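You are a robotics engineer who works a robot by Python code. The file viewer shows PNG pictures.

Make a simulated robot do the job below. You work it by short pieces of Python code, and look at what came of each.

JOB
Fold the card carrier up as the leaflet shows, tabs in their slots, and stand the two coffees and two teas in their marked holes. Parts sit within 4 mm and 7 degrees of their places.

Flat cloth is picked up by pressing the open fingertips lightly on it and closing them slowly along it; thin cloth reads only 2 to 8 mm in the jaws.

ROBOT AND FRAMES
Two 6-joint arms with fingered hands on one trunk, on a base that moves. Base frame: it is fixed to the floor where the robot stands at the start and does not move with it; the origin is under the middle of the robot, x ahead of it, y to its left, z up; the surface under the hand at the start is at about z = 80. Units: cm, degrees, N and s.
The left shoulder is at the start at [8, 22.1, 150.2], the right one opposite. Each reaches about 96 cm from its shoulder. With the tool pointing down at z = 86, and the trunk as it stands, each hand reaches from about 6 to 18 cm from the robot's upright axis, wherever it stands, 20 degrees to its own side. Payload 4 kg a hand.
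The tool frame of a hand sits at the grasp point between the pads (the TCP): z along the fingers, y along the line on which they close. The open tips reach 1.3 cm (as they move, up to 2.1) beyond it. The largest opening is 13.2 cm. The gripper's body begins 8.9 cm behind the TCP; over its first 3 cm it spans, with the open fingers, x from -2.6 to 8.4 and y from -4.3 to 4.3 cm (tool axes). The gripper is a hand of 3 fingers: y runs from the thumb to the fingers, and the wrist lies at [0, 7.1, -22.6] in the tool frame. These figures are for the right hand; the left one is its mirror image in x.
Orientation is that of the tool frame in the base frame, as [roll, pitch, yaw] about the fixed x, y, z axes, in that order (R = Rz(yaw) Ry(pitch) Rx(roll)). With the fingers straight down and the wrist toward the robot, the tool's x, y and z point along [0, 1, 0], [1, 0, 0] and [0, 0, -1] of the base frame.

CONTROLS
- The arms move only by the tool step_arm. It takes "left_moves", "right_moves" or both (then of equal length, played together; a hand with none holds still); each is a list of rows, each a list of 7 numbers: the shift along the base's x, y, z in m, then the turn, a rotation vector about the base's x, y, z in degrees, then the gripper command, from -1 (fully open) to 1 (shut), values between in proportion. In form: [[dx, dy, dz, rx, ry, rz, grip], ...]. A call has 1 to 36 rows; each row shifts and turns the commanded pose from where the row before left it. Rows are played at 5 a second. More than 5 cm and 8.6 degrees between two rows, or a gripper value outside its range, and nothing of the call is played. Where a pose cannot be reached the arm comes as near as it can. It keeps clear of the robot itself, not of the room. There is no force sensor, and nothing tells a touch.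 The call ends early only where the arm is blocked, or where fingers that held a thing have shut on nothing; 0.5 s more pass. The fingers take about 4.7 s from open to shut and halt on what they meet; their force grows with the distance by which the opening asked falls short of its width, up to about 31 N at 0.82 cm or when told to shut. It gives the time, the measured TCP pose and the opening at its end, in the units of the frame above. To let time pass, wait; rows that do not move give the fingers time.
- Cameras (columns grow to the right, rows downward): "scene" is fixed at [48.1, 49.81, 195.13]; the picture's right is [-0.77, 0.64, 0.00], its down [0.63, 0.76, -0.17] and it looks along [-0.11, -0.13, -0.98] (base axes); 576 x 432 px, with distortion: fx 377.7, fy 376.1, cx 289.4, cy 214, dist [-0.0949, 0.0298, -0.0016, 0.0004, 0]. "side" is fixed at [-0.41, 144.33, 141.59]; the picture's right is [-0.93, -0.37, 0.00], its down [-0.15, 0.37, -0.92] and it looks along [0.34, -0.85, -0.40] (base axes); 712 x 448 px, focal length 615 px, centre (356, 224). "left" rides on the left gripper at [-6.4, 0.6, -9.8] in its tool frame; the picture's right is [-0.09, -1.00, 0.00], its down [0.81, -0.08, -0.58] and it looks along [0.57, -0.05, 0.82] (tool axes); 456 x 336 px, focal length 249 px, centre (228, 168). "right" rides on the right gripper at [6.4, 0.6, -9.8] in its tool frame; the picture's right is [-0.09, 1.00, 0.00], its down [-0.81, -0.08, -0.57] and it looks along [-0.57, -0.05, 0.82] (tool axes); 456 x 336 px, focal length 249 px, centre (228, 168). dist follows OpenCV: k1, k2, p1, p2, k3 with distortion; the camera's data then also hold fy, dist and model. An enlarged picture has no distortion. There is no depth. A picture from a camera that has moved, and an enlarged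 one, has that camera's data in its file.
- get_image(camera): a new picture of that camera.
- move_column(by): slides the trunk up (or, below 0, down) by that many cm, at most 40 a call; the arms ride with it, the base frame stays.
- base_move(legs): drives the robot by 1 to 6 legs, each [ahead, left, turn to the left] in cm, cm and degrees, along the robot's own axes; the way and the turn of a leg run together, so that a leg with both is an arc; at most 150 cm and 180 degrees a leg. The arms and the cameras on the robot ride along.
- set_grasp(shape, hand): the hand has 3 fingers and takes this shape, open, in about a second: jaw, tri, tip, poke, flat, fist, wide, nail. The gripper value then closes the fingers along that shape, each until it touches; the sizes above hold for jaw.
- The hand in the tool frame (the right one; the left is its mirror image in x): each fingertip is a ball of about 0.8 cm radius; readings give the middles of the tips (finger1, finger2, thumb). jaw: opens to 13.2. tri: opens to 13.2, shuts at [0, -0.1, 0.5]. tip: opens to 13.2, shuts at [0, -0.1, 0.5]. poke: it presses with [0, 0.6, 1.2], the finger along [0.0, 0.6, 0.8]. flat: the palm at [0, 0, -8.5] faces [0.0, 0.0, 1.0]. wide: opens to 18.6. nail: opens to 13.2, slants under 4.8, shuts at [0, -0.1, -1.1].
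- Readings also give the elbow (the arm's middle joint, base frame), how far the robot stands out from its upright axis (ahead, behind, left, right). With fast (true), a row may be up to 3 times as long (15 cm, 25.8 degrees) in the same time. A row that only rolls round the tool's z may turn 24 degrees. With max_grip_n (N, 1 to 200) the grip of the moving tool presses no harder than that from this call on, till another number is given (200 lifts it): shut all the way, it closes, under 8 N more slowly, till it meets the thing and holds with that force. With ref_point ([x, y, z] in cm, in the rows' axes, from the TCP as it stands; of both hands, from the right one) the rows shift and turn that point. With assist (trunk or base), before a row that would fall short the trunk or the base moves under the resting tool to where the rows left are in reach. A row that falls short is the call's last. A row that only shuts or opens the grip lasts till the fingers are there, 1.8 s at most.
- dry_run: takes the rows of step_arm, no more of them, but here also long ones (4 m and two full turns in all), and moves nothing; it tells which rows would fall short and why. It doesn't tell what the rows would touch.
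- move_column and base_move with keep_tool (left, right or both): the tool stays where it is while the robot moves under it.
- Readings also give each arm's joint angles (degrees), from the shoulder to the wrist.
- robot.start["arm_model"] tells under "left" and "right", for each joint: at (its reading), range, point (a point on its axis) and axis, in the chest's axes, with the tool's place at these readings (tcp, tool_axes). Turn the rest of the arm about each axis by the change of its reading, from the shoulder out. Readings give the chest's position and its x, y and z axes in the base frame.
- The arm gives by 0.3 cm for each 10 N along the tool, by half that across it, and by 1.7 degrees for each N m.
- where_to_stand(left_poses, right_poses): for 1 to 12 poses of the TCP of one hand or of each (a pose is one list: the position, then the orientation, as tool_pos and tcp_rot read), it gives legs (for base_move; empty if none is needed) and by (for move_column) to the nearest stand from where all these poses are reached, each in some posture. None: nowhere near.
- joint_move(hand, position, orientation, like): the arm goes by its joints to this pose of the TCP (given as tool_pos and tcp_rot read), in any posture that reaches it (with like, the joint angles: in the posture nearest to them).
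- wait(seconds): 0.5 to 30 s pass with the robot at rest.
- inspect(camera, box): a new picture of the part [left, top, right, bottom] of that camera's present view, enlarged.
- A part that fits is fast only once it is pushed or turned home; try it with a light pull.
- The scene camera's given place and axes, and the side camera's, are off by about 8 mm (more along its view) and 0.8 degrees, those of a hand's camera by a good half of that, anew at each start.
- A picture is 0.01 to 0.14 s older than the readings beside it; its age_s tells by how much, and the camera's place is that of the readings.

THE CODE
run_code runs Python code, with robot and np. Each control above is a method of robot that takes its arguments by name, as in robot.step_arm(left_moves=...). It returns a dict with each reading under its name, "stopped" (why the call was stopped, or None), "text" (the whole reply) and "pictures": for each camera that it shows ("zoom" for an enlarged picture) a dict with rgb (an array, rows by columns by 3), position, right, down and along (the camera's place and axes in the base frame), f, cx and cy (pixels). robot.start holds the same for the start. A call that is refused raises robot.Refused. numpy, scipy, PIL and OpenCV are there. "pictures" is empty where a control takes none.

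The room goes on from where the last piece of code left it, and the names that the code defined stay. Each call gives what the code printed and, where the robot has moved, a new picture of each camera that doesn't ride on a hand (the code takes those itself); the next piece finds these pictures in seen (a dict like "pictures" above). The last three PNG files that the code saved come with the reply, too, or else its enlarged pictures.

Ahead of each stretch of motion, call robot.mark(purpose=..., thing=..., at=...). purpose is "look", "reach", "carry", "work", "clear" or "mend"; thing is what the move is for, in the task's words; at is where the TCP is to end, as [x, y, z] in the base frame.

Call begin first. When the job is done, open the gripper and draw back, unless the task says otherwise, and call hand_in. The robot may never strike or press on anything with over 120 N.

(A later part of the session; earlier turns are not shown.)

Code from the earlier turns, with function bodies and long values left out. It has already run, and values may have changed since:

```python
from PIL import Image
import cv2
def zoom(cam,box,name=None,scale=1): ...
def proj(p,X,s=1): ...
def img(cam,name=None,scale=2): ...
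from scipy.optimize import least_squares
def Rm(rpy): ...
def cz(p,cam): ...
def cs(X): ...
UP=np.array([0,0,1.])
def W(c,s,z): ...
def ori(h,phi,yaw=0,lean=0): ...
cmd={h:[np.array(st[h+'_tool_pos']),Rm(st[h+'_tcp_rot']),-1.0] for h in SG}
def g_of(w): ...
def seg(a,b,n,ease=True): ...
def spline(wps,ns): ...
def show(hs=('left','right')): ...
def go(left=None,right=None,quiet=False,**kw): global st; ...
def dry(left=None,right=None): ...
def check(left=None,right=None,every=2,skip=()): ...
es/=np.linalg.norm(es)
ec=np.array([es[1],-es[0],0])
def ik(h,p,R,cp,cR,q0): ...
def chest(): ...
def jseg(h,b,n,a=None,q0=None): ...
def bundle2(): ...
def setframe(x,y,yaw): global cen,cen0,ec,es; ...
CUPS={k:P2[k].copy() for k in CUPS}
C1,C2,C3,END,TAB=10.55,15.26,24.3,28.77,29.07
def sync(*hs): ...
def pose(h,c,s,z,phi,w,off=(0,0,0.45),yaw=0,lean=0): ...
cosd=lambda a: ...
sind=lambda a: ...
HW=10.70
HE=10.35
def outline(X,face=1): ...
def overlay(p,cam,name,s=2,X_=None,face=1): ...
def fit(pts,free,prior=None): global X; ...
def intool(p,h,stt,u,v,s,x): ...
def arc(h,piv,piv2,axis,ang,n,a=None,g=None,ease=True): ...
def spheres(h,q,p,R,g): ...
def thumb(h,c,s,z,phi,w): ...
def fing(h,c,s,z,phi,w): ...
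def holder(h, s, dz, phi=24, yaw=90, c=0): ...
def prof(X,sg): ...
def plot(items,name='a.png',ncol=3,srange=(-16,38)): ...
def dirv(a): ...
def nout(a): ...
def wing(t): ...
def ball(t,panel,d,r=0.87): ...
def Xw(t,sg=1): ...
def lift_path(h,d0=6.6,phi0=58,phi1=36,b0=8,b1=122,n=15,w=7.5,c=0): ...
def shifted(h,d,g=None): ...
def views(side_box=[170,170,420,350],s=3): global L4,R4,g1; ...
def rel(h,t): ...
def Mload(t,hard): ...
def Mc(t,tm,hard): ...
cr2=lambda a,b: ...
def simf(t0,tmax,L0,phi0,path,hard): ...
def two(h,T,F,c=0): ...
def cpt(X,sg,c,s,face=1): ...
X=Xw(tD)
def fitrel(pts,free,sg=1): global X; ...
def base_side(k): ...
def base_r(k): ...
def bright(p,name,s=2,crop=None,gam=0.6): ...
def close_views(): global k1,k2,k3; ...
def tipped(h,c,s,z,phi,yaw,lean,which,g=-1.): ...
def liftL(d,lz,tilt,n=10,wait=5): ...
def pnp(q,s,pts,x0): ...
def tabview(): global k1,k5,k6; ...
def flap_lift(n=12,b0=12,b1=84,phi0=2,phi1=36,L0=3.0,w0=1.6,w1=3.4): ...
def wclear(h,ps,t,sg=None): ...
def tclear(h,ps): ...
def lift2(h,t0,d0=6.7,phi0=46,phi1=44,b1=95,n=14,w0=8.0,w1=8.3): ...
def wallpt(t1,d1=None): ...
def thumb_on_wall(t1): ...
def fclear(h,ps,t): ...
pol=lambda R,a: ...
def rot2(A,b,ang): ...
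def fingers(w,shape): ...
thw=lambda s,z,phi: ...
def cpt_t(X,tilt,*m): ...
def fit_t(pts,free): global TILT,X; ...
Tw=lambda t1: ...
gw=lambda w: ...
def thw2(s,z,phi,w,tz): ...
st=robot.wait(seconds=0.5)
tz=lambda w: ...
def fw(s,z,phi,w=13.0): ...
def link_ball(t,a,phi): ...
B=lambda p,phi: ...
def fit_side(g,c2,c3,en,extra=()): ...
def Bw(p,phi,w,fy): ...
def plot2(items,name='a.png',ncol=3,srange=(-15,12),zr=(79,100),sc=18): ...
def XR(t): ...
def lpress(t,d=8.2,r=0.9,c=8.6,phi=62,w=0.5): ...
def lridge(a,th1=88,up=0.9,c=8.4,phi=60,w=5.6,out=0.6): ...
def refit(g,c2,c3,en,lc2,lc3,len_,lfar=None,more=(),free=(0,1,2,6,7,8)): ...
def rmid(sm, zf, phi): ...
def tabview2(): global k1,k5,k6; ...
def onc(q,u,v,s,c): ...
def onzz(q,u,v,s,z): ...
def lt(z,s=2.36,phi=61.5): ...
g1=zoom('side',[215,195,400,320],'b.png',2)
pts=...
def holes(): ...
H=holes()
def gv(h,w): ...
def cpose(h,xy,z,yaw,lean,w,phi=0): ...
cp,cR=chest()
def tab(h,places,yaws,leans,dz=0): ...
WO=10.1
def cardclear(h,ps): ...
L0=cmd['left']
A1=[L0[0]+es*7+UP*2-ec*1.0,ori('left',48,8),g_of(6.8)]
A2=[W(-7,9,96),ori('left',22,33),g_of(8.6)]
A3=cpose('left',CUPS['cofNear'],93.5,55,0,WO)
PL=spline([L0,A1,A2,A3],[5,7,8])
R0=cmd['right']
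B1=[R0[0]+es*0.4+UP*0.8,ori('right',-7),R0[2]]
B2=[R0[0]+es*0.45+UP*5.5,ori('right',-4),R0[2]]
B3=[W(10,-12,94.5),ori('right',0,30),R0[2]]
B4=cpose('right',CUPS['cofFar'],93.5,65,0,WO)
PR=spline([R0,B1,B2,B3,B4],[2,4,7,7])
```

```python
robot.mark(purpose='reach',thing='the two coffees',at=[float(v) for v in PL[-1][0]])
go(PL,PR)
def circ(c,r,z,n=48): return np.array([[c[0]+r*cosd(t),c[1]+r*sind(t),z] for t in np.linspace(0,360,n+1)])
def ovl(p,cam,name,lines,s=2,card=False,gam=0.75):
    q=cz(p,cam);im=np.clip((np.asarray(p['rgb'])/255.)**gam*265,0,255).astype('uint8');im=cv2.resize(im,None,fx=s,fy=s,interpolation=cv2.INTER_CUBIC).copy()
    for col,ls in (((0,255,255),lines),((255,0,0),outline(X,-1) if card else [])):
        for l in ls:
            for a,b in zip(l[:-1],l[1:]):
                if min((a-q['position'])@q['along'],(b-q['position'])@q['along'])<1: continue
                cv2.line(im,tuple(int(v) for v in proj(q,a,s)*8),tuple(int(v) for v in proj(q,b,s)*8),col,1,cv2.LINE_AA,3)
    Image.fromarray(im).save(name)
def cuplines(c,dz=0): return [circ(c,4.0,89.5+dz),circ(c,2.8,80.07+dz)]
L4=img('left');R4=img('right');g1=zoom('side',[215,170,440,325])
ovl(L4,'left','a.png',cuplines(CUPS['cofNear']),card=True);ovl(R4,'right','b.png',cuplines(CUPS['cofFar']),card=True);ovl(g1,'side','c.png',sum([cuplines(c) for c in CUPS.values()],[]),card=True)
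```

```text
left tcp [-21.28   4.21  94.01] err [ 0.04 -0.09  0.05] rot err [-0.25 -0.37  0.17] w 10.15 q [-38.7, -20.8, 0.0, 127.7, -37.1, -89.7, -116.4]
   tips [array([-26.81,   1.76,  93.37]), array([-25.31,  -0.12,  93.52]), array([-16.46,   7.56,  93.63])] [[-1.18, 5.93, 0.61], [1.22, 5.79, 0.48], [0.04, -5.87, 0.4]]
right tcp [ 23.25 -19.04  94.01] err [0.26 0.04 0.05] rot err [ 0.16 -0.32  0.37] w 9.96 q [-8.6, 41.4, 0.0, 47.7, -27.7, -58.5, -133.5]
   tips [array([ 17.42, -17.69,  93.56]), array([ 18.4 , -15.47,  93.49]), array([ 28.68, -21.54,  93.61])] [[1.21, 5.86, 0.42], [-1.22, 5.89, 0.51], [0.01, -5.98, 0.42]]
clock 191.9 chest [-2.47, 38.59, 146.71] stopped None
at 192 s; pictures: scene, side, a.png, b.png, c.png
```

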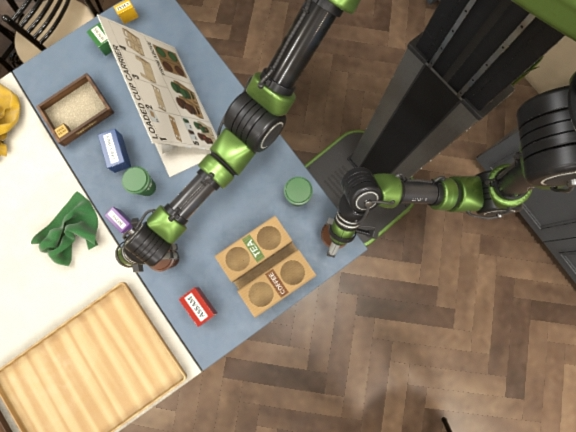

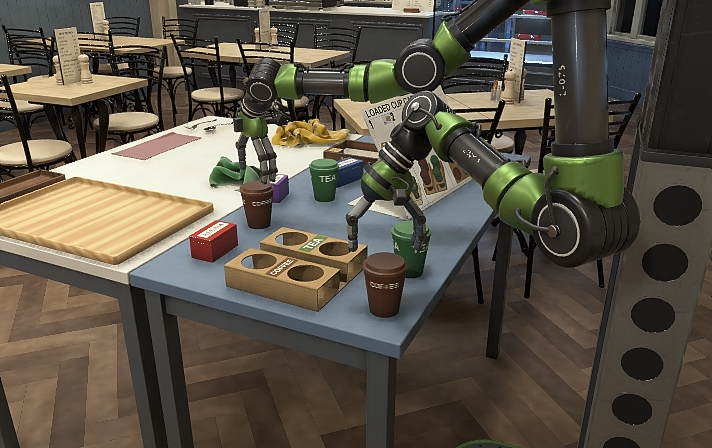

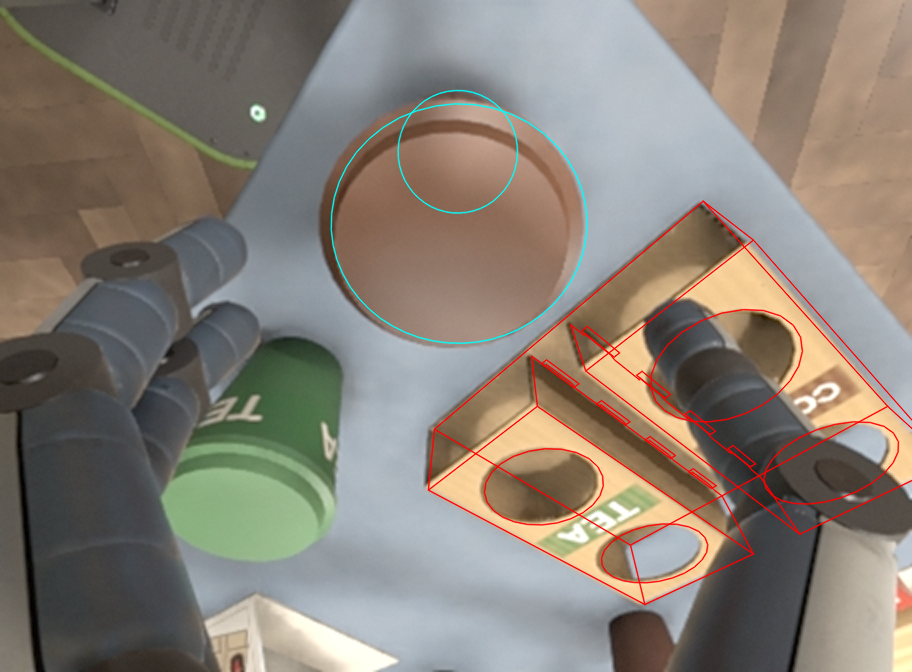

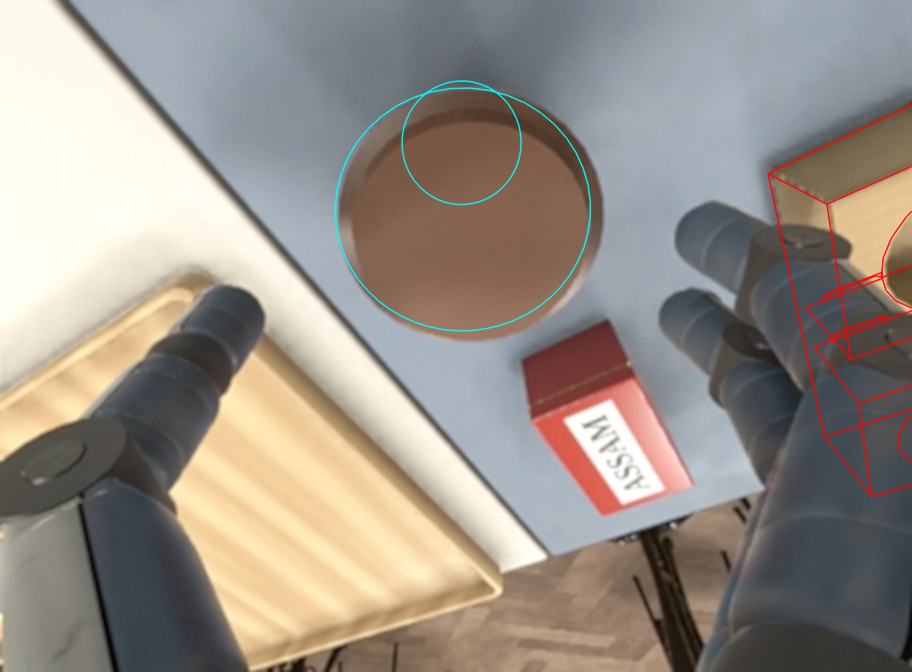

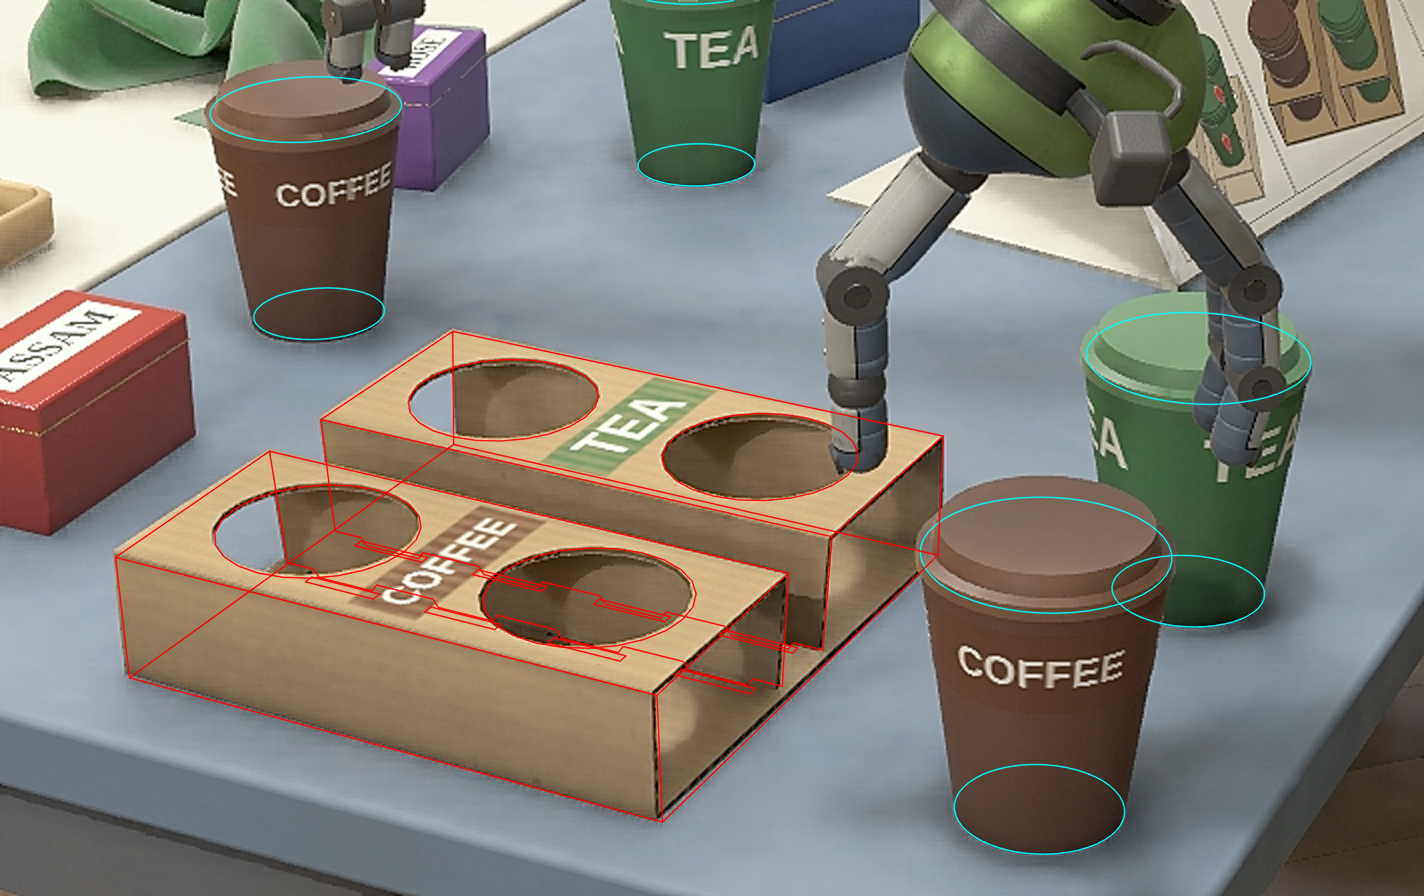

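```python
RL,ZL=4.15,89.4
def fitlid(p,cam,ext,c0,z=ZL,s=2,freer=False):
    q=cz(p,cam)
    def res(x):
        uv=np.array([proj(q,a,s) for a in circ(x,x[2] if freer else RL,z,120)]);r=np.array([uv[:,0].min(),uv[:,0].max(),uv[:,1].min(),uv[:,1].max()])
        return np.array([r[i]-e for i,e in enumerate(ext) if e is not None]+[0.01*(x[2]-RL)])
    sol=least_squares(res,[c0[0],c0[1],RL],diff_step=1e-3);return sol.x,sol.fun
def intool(h,p): return Rm(st[h+'_tcp_rot']).T@(np.array(p)-st[h+'_tool_pos'])
OFF={}
for h,p,ext,nm in(('left',L4,(320,586,98,347),'cofNear'),('right',R4,(338,604,88,341),'cofFar')):
    x,f=fitlid(p,h,ext,CUPS[nm],freer=True);OFF[h]=x[:2]-np.array(st[h+'_tool_pos'])[:2];print(h,x,f,'tool',intool(h,[x[0],x[1],ZL]),OFF[h],'cmd+off',cmd[h][0][:2]+OFF[h])
z1=zoom('scene',[95,10,235,180],'a.png',2);z2=zoom('scene',[205,205,325,325]);ovl(z2,'scene','b.png',[],card=True)
```

```text
left [30.23 48.99  4.19] [-0.04  0.04  0.04 -0.05  0.  ] tool [-0.04  0.22  4.61] [-0.18 -0.09] cmd+off [30.18 49.08]
right [72.4  22.43  4.24] [-0.4   0.4   0.37 -0.5   0.  ] tool [-0.12  0.51  4.61] [-0.36  0.37] cmd+off [72.14 22.39]
at 192 s; pictures: a.png, b.png
```

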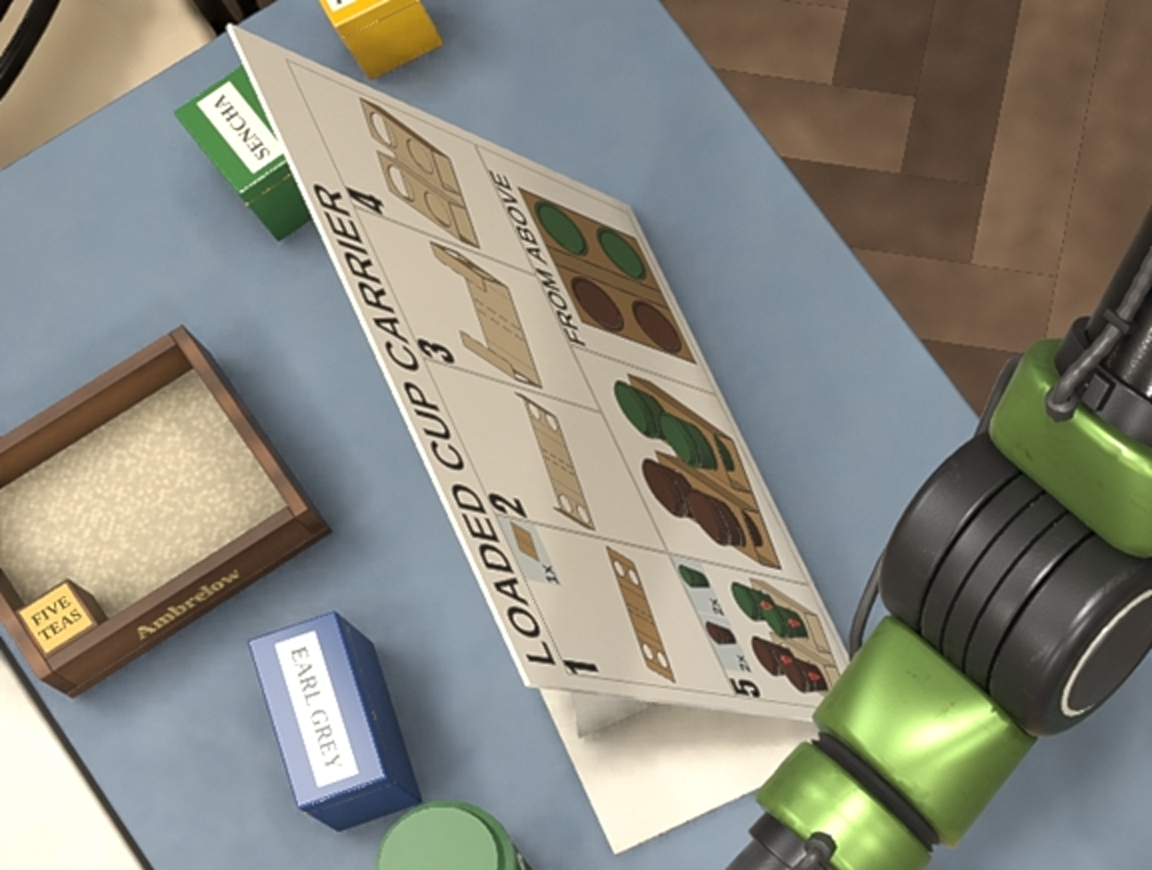

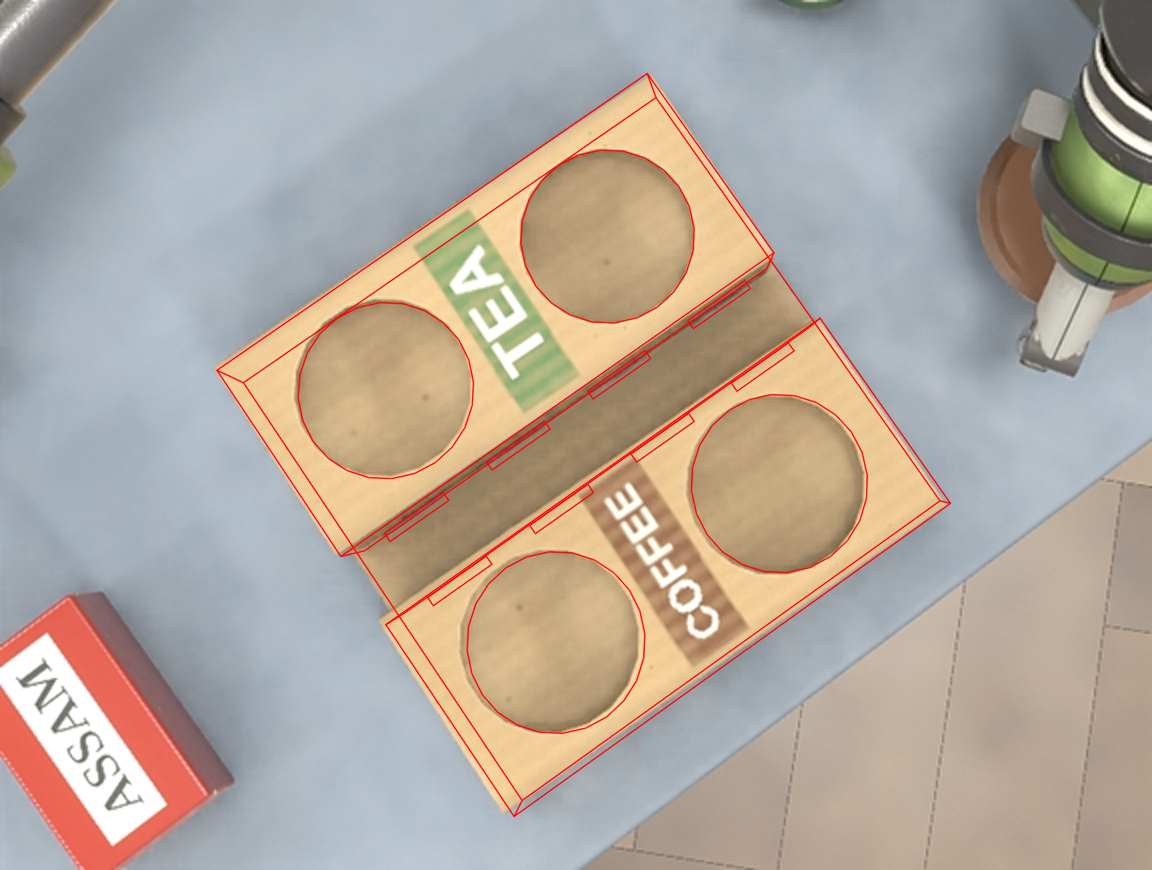

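```python
ZG=87.5
GL=cpose('left',(30.18,49.08),ZG,55,0,WO);GR=cpose('right',(72.2,22.38),ZG,65,0,WO)
PL=seg(cmd['left'],GL,6);PR=seg(cmd['right'],GR,6)
dry(PL,PR)
robot.mark(purpose='reach',thing='the two coffees',at=[float(v) for v in GL[0]])
go(PL,PR)
L4=img('left');R4=img('right')
ovl(L4,'left','a.png',[circ(st['left_tool_pos'],4.2,ZL)]);ovl(R4,'right','b.png',[circ(st['right_tool_pos'],4.2,ZL)])
g1=zoom('side',[215,170,440,325],'c.png',2)
```

```text
left 6 max step 1.2893460845378169 3.364717323586898e-15
right 6 max step 1.2921116529208234 1.2294044650698741e-14
every row is in reach
left fingertips at the last pose, as now bent (base frame): [[24.5, 47.1, 87.3], [25.7, 45.1, 87.4], [35.3, 52.0, 87.6]]
right fingertips at the last pose, as now bent (base frame): [[66.5, 24.3, 87.5], [67.7, 26.4, 87.5], [77.4, 19.4, 87.6]]
left tcp [-21.57   4.1   87.92] err [-0.11 -0.12 -0.04] rot err [-0.3  -0.29  0.17] w 10.15 q [-39.0, -21.9, 0.0, 118.4, -37.5, -81.6, -109.8]
   tips [array([-27.1 ,   1.64,  87.29]), array([-25.6 ,  -0.24,  87.44]), array([-16.75,   7.44,  87.53])] [[-1.18, 5.93, 0.61], [1.22, 5.79, 0.48], [0.04, -5.87, 0.4]]
right tcp [ 22.75 -18.74  87.88] err [ 0.05  0.04 -0.08] rot err [ 0.07 -0.27  0.07] w 9.96 q [-9.0, 45.4, 0.0, 29.8, -33.4, -46.7, -124.0]
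   tips [array([ 16.93, -17.36,  87.44]), array([ 17.93, -15.15,  87.35]), array([ 28.17, -21.27,  87.48])] [[1.21, 5.86, 0.42], [-1.22, 5.89, 0.51], [0.01, -5.98, 0.42]]
clock 194.4 chest [-2.5, 38.6, 146.71] stopped None
at 194 s; pictures: scene, side, a.png, b.png, c.png
```

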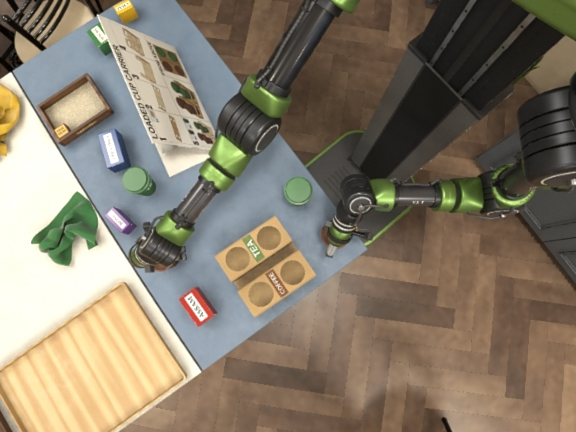

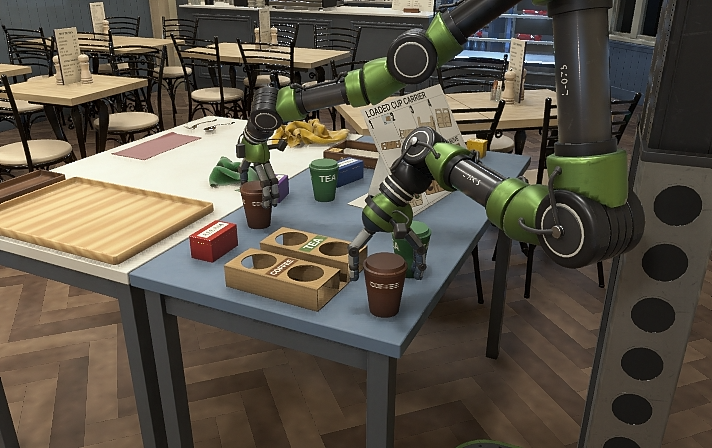

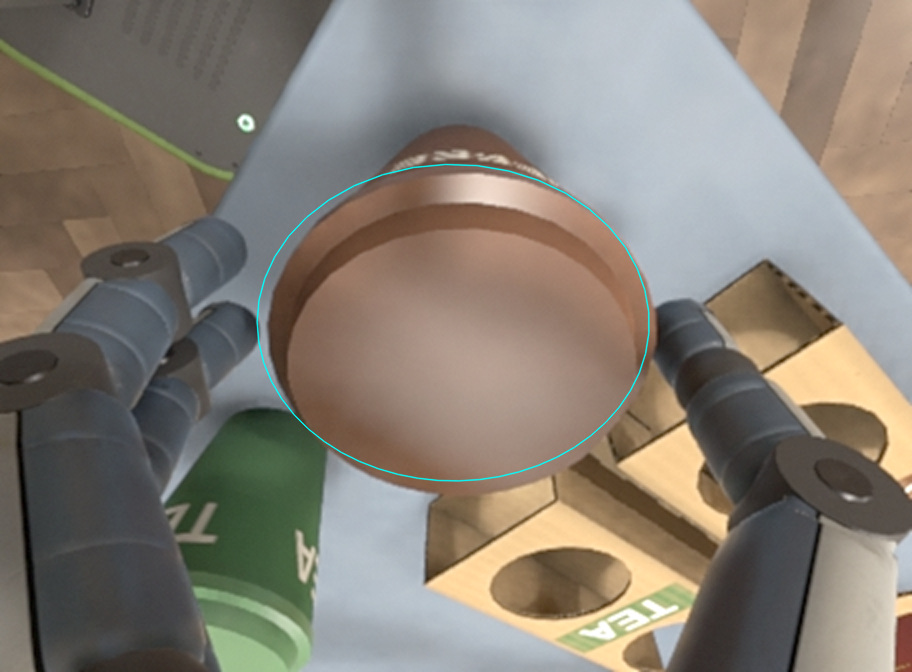

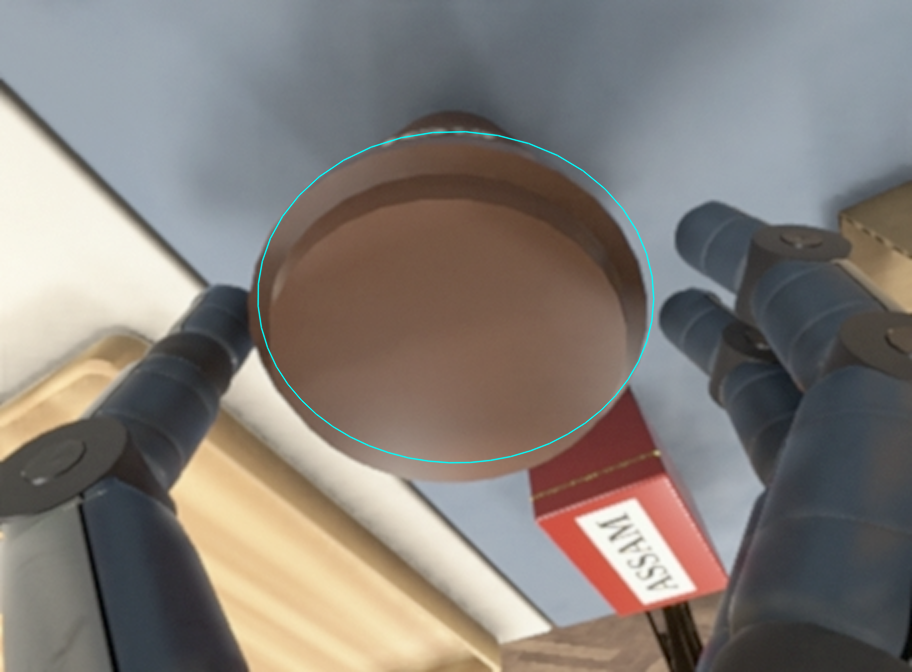

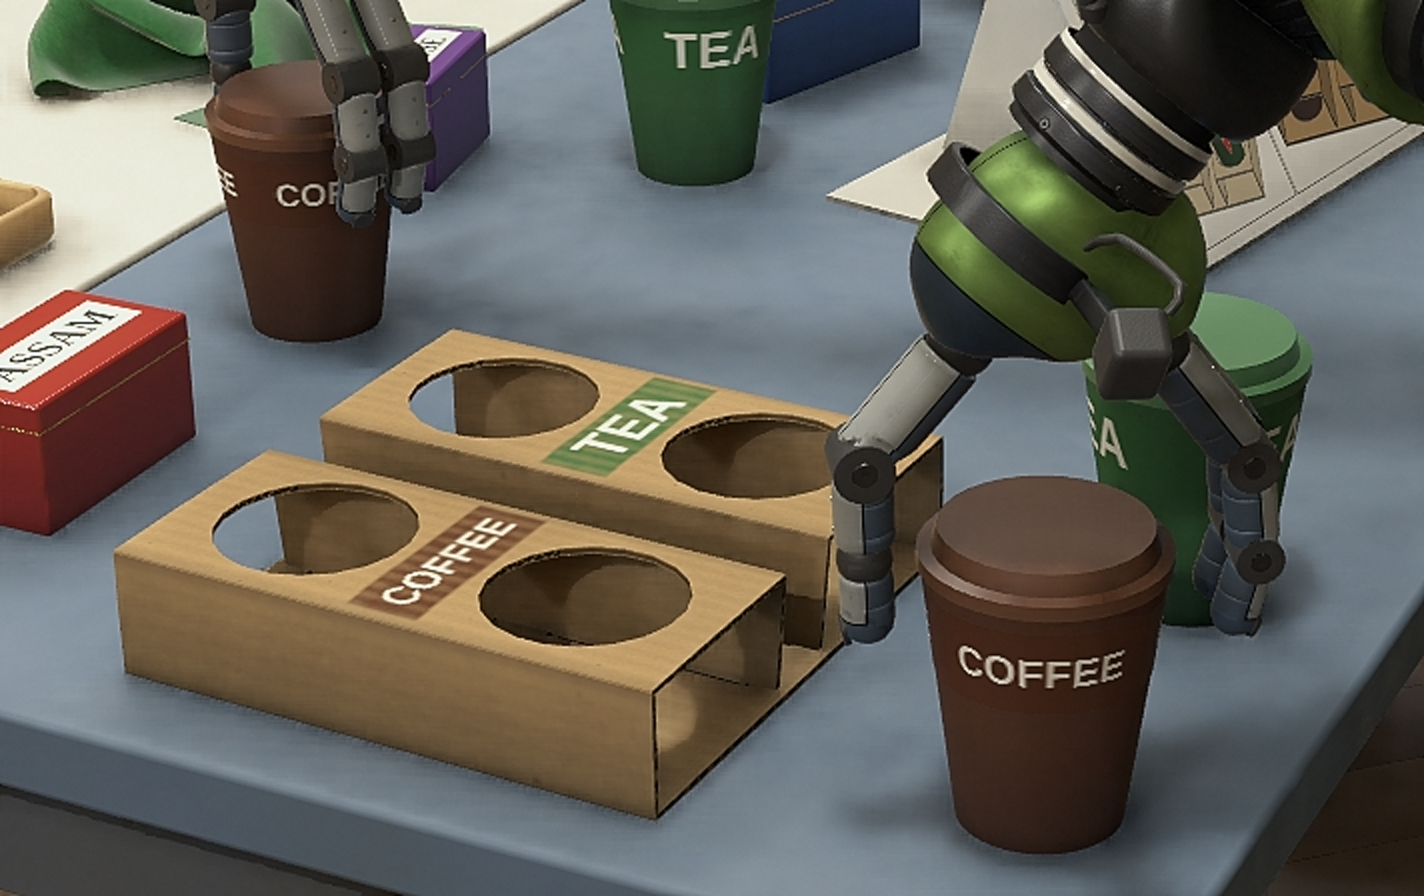

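```python
go([shifted('left',np.zeros(3),1.0)],[shifted('right',np.zeros(3),1.0)],max_grip_n=10)
print(st['text'][:600])
L4=img('left');R4=img('right')
ovl(L4,'left','a.png',[circ(st['left_tool_pos'],4.2,ZL)]);ovl(R4,'right','b.png',[circ(st['right_tool_pos'],4.2,ZL)])
g1=zoom('side',[215,170,440,325],'c.png',2)
```

```text
left tcp [-21.57   4.11  87.88] err [-0.1  -0.11 -0.08] rot err [-0.21 -0.24  0.17] w 6.81 q [-39.0, -21.9, 0.0, 118.4, -37.5, -81.6, -109.9]
   tips [array([-25.56,   2.77,  87.37]), array([-24.15,   0.87,  87.41]), array([-18.01,   6.65,  87.48])] [[-1.21, 4.04, 0.5], [1.16, 3.98, 0.47], [-0.03, -4.37, 0.41]]
right tcp [ 22.82 -18.69  87.93] err [ 0.12  0.08 -0.03] rot err [ 0.12 -0.19  0.07] w 6.82 q [-9.0, 45.4, 0.0, 29.7, -33.4, -46.7, -124.1]
   tips [array([ 18.64, -18.02,  87.39]), array([ 19.7 , -15.86,  87.41]), array([ 26.92, -20.54,  87.51])] [[1.15, 4.07, 0.53], [-1.25, 4.02, 0.52], [-0.05, -4.5, 0.43]]
clock 197.0 chest [-2.46, 38.61, 146.71] stopped None
clock: 197.0
left_tool_pos: [30.12, 49.0, 87.88]
left_tcp_rot: [-179.9, -0.3, -59.8]
left_gripper_width: 6.81
left_shape: jaw
left_fingertips: [[-1.21, 4.04, 0.5], [1.16, 3.98, 0.47], [-0.03, -4.37, 0.41]]
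left_joint angles: [-39.0, -21.9, 0.0, 118.4, -37.5, -81.6, -109.9]
left_elbow: [-3.02, 67.36, 110.37]
right_tool_pos: [72.36, 22.44, 87.93]
right_tcp_rot: [-179.9, 0.2, -119.9]
right_gripper_width: 6.82
right_shape: wide
right_fingertips: [[1.15, 4.07, 0.53], [-1.25, 4.02, 0.52], [-0.05, -4.5, 0.43]]
right_joint angles: [-9.0, 45.4, 0.0, 29.7, -33.4, -46.7, -124.1]
right_elbow: [33.86, 20.8
at 197 s; pictures: scene, side, a.png, b.png, c.png
```

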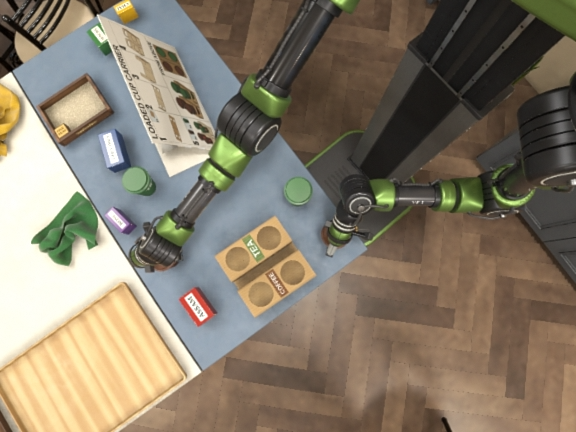

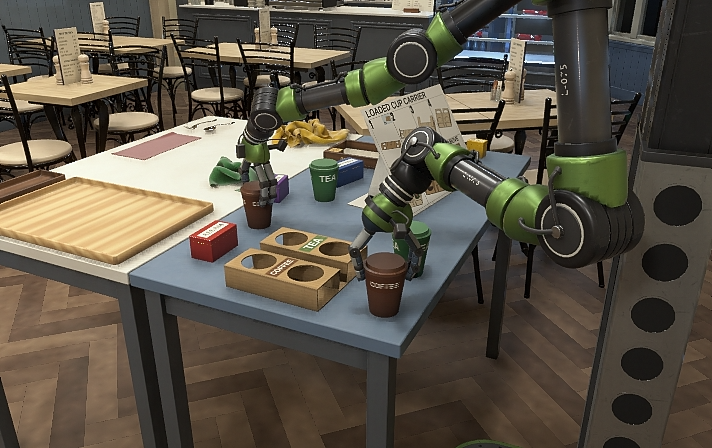

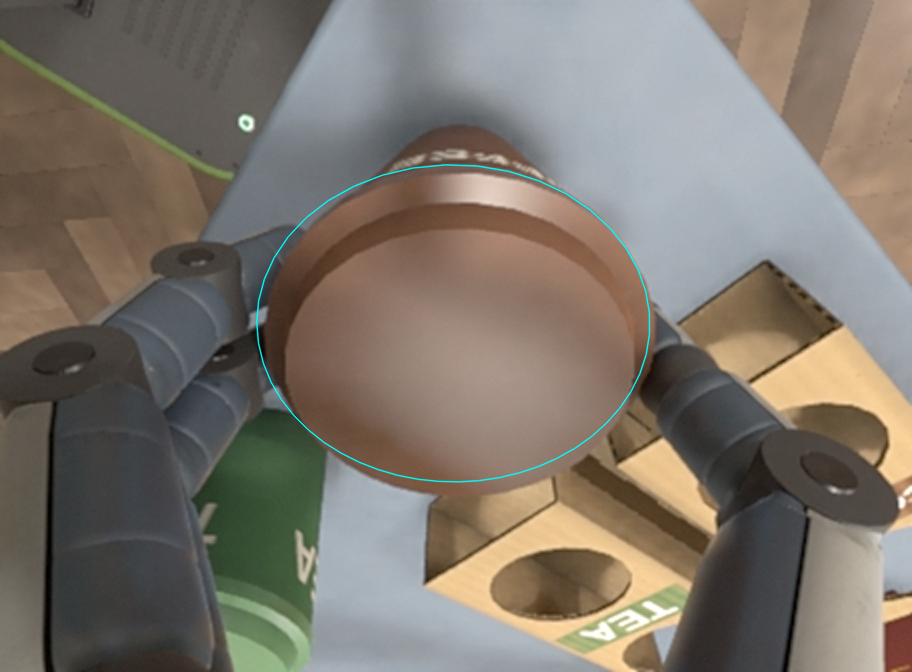

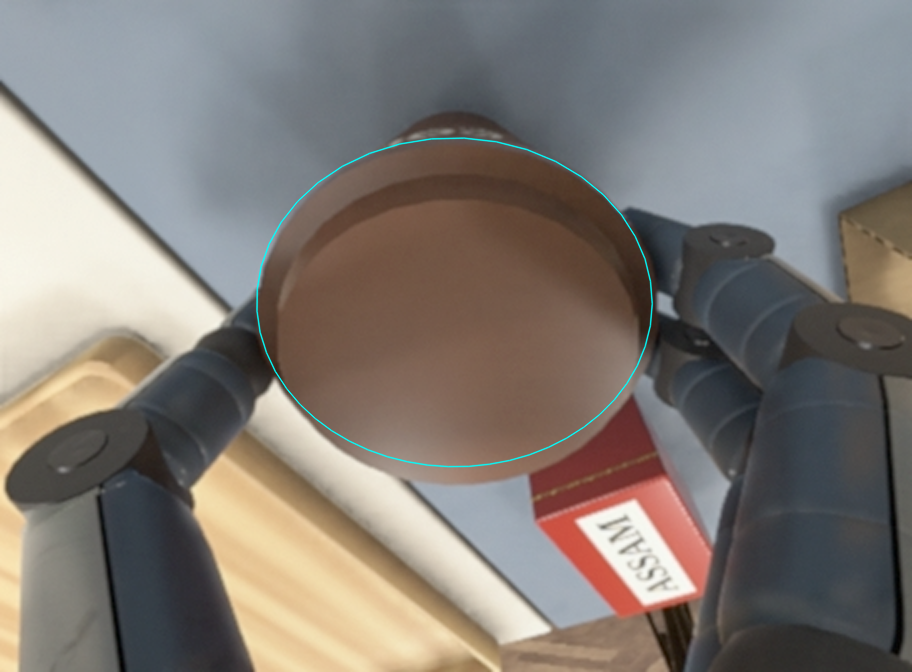

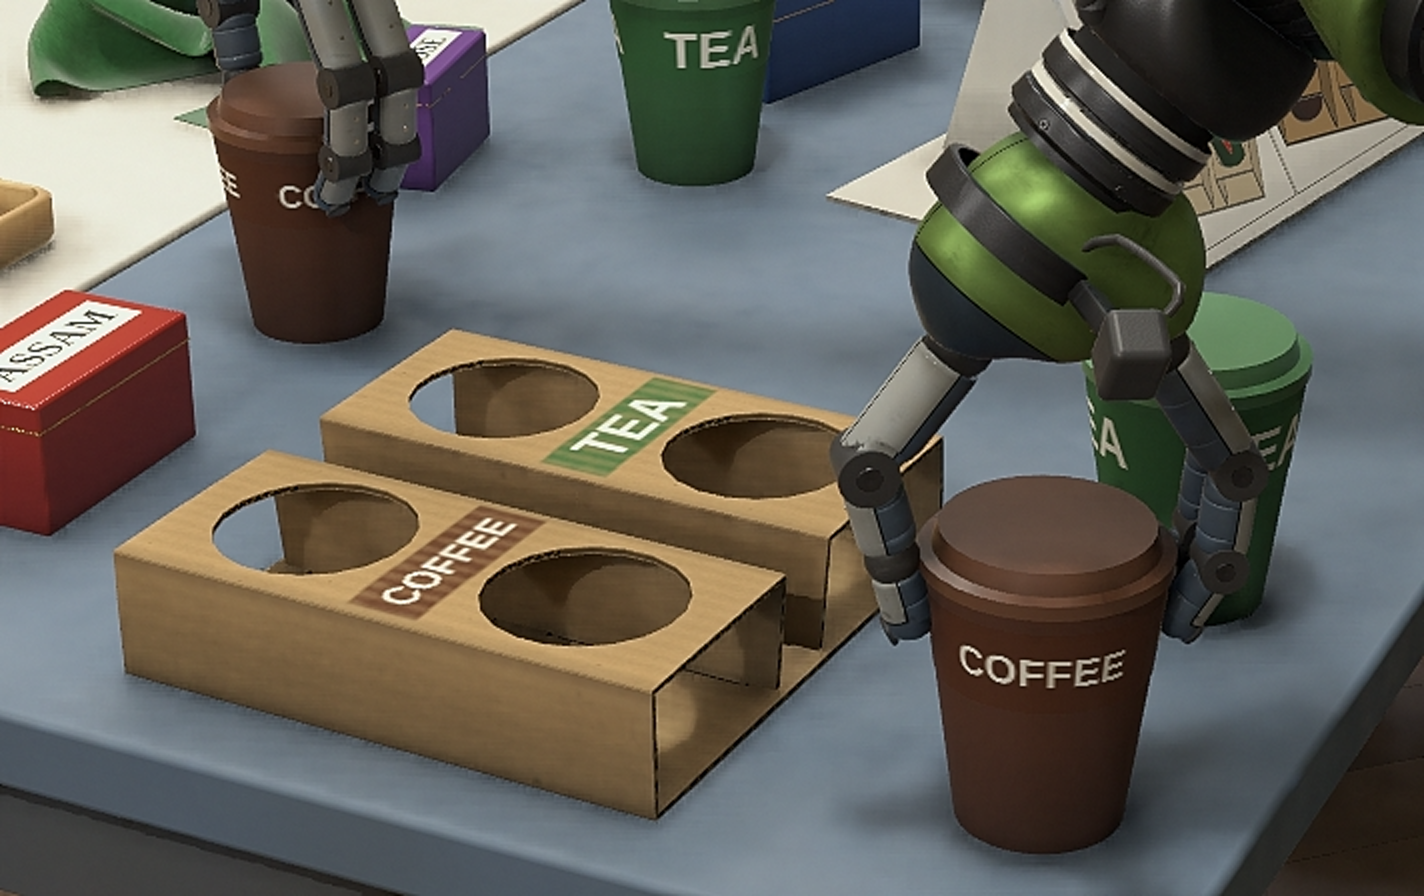

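```python
def hpose(h,xy,z,yaw,off=(0,-0.1),g=1.0):
    R=ori(h,0,yaw,0);return [np.array([xy[0],xy[1],z])-R@np.array([off[0],off[1],0.46]),R,g]
H=holes();TL=H[1,-1][:2]+np.array([0.03,0])
L0=cmd['left'];E=hpose('left',TL,ZG+5.9,55)
A1=[L0[0]+UP*4.2+(E[0]-L0[0])*[.08,.08,0],L0[1],1.0];A2=[L0[0]+UP*7.0+(E[0]-L0[0])*[.5,.5,0],L0[1],1.0]
PL=spline([L0,A1,A2,E],[4,4,6])
check(PL,None,skip=('cofNear','cofFar'));print(np.array([cs(p[0]) for p in PL]).round(1).tolist())
robot.mark(purpose='carry',thing='coffee',at=[float(v) for v in hpose('left',TL,ZG+0.2,55)[0]])
go(PL,None)
def cupview(h,hole,box=[215,150,400,320]):
    global HC,g1
    dz=st[h+'_tool_pos'][2]-ZG-0.46;ls=[circ(hole,4.2,ZL+dz),circ(hole,2.9,80.07+dz)]
    HC=img(h);ovl(HC,h,'a.png',ls,card=True);g1=zoom('side',box);ovl(g1,'side','b.png',ls,card=True)
cupview('left',TL)
```

```text
{'left ik': (-0.0, 13), 'left leaflet': (40.8, (13, 'wrist')), 'left cups': (8.9, (0, 'prox', 'teaNear')), 'right ik': (-0.0, 13), 'right leaflet': (18.5, (0, 'fore')), 'right cups': (14.1, (13, 'cam', 'teaFar')), 'arms': (11.8, (8, 'wrist', 'elbow'))}
{'left': array([ -23.,    0.,    0.,  108.,  -31.,  -83., -130.]), 'right': array([  -9.,   45.,    0.,   30.,  -33.,  -47., -124.])}
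[[-21.4, 4.2, 88.5], [-21.1, 4.3, 89.6], [-20.7, 4.3, 91.0], [-20.2, 4.4, 92.2], [-19.1, 4.5, 93.1], [-17.3, 4.7, 94.0], [-15.3, 4.9, 94.7], [-13.5, 5.1, 95.0], [-11.9, 5.3, 94.9], [-10.1, 5.5, 94.7], [-8.4, 5.7, 94.4], [-6.9, 5.8, 94.1], [-5.9, 6.0, 93.9], [-5.5, 6.0, 93.9]]
left tcp [-5.53  5.76 93.79] err [-0.01 -0.24 -0.07] rot err [-0.21 -0.24  0.17] w 6.81 q [-23.0, 0.1, 0.0, 108.4, -31.2, -82.7, -129.8]
   tips [array([-9.53,  4.42, 93.28]), array([-8.11,  2.52, 93.32]), array([-1.79,  8.47, 93.38])] [[-1.21, 4.04, 0.5], [1.16, 3.98, 0.47], [-0.06, -4.61, 0.42]]
clock 200.2 chest [-2.41, 38.57, 146.7] stopped None
at 200 s; pictures: scene, side, a.png, b.png
```

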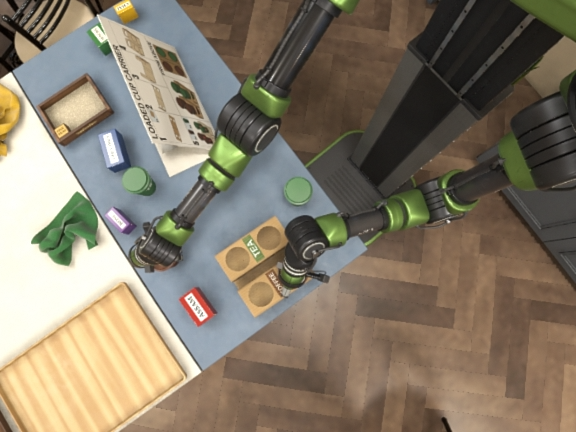

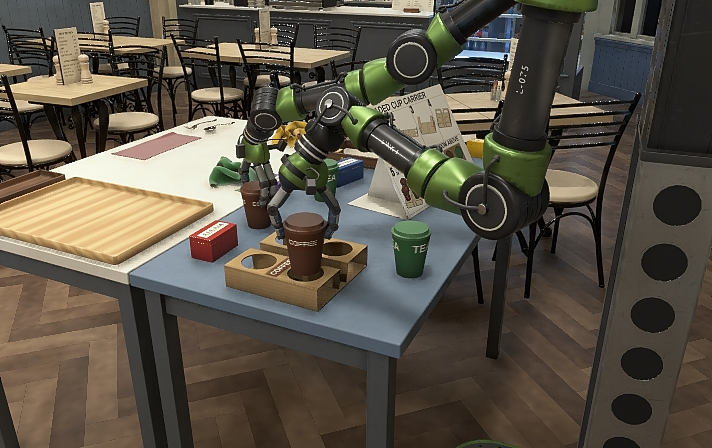

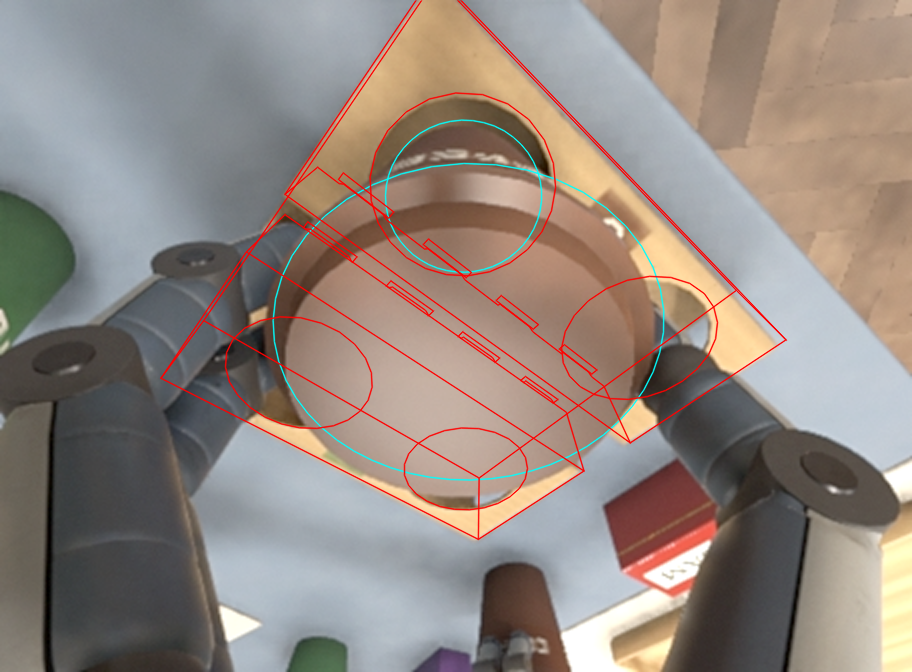

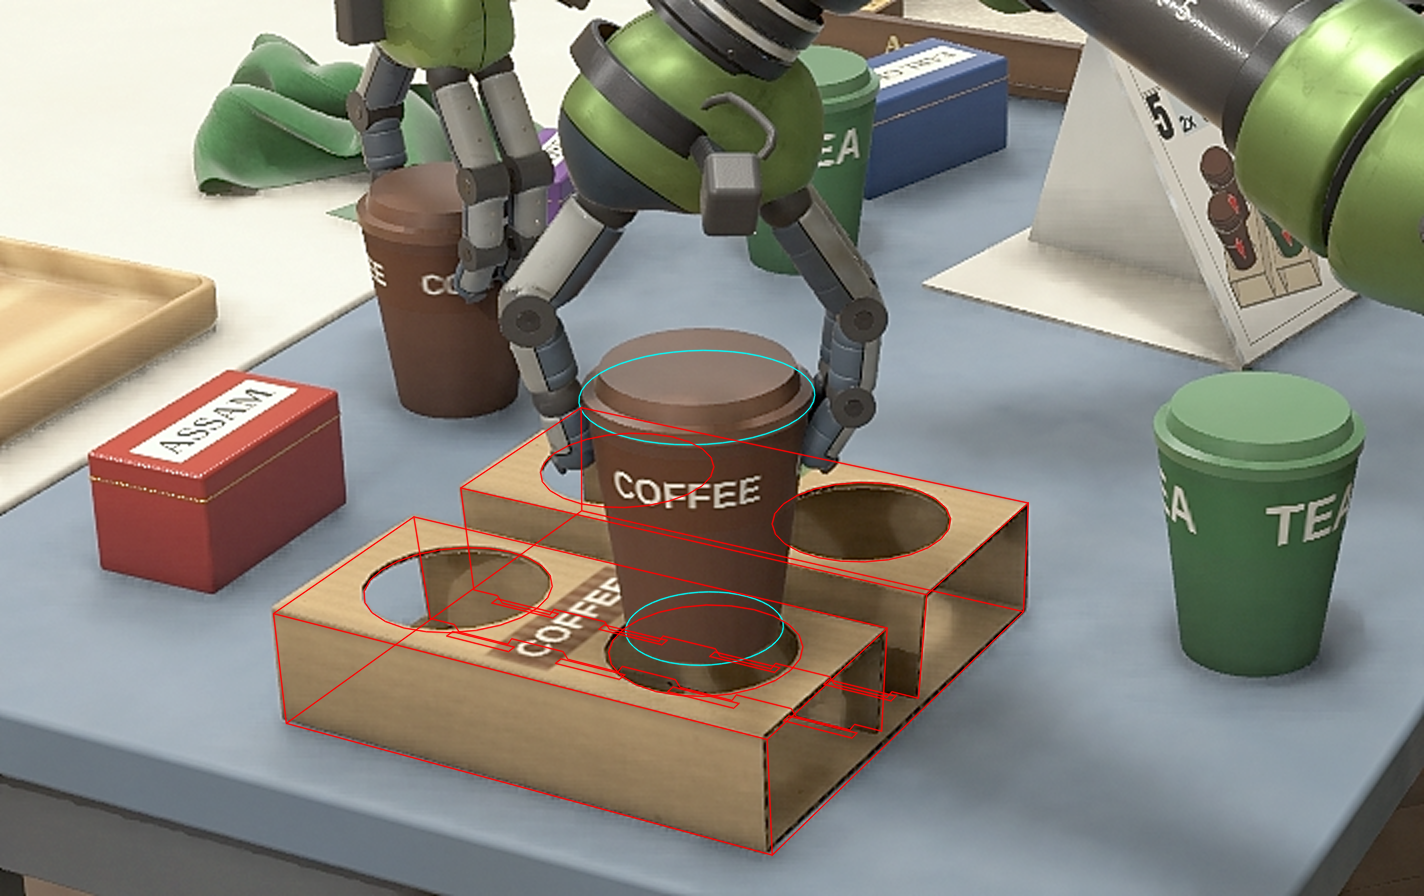

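```python
E=hpose('left',TL+np.array([-0.02,0.05]),ZG+0.15,55)
PL=seg(cmd['left'],E,8)
go(PL,None)
def cupview(h,hole,box=[215,150,400,320],dz=None,card=True):
    global HC,g1
    if dz is None: dz=st[h+'_tool_pos'][2]-ZG-0.46
    ls=[circ(hole,4.2,ZL+dz),circ(hole,2.9,80.07+dz)]
    HC=img(h);ovl(HC,h,'a.png',ls,card=card);g1=zoom('side',box);ovl(g1,'side','b.png',ls,card=card)
cupview('left',TL,dz=0.22)
```

```text
left tcp [-5.36  5.94 88.22] err [ 0.19 -0.13  0.11] rot err [-0.38 -0.34  0.17] w 6.81 q [-22.8, -0.9, 0.0, 100.1, -32.2, -74.6, -124.9]
   tips [array([-9.35,  4.67, 87.72]), array([-7.95,  2.7 , 87.75]), array([-1.63,  8.64, 87.81])] [[-1.26, 3.99, 0.48], [1.16, 3.98, 0.47], [-0.06, -4.61, 0.42]]
clock 202.1 chest [-2.43, 38.57, 146.71] stopped None
at 202 s; pictures: scene, side, a.png, b.png
```

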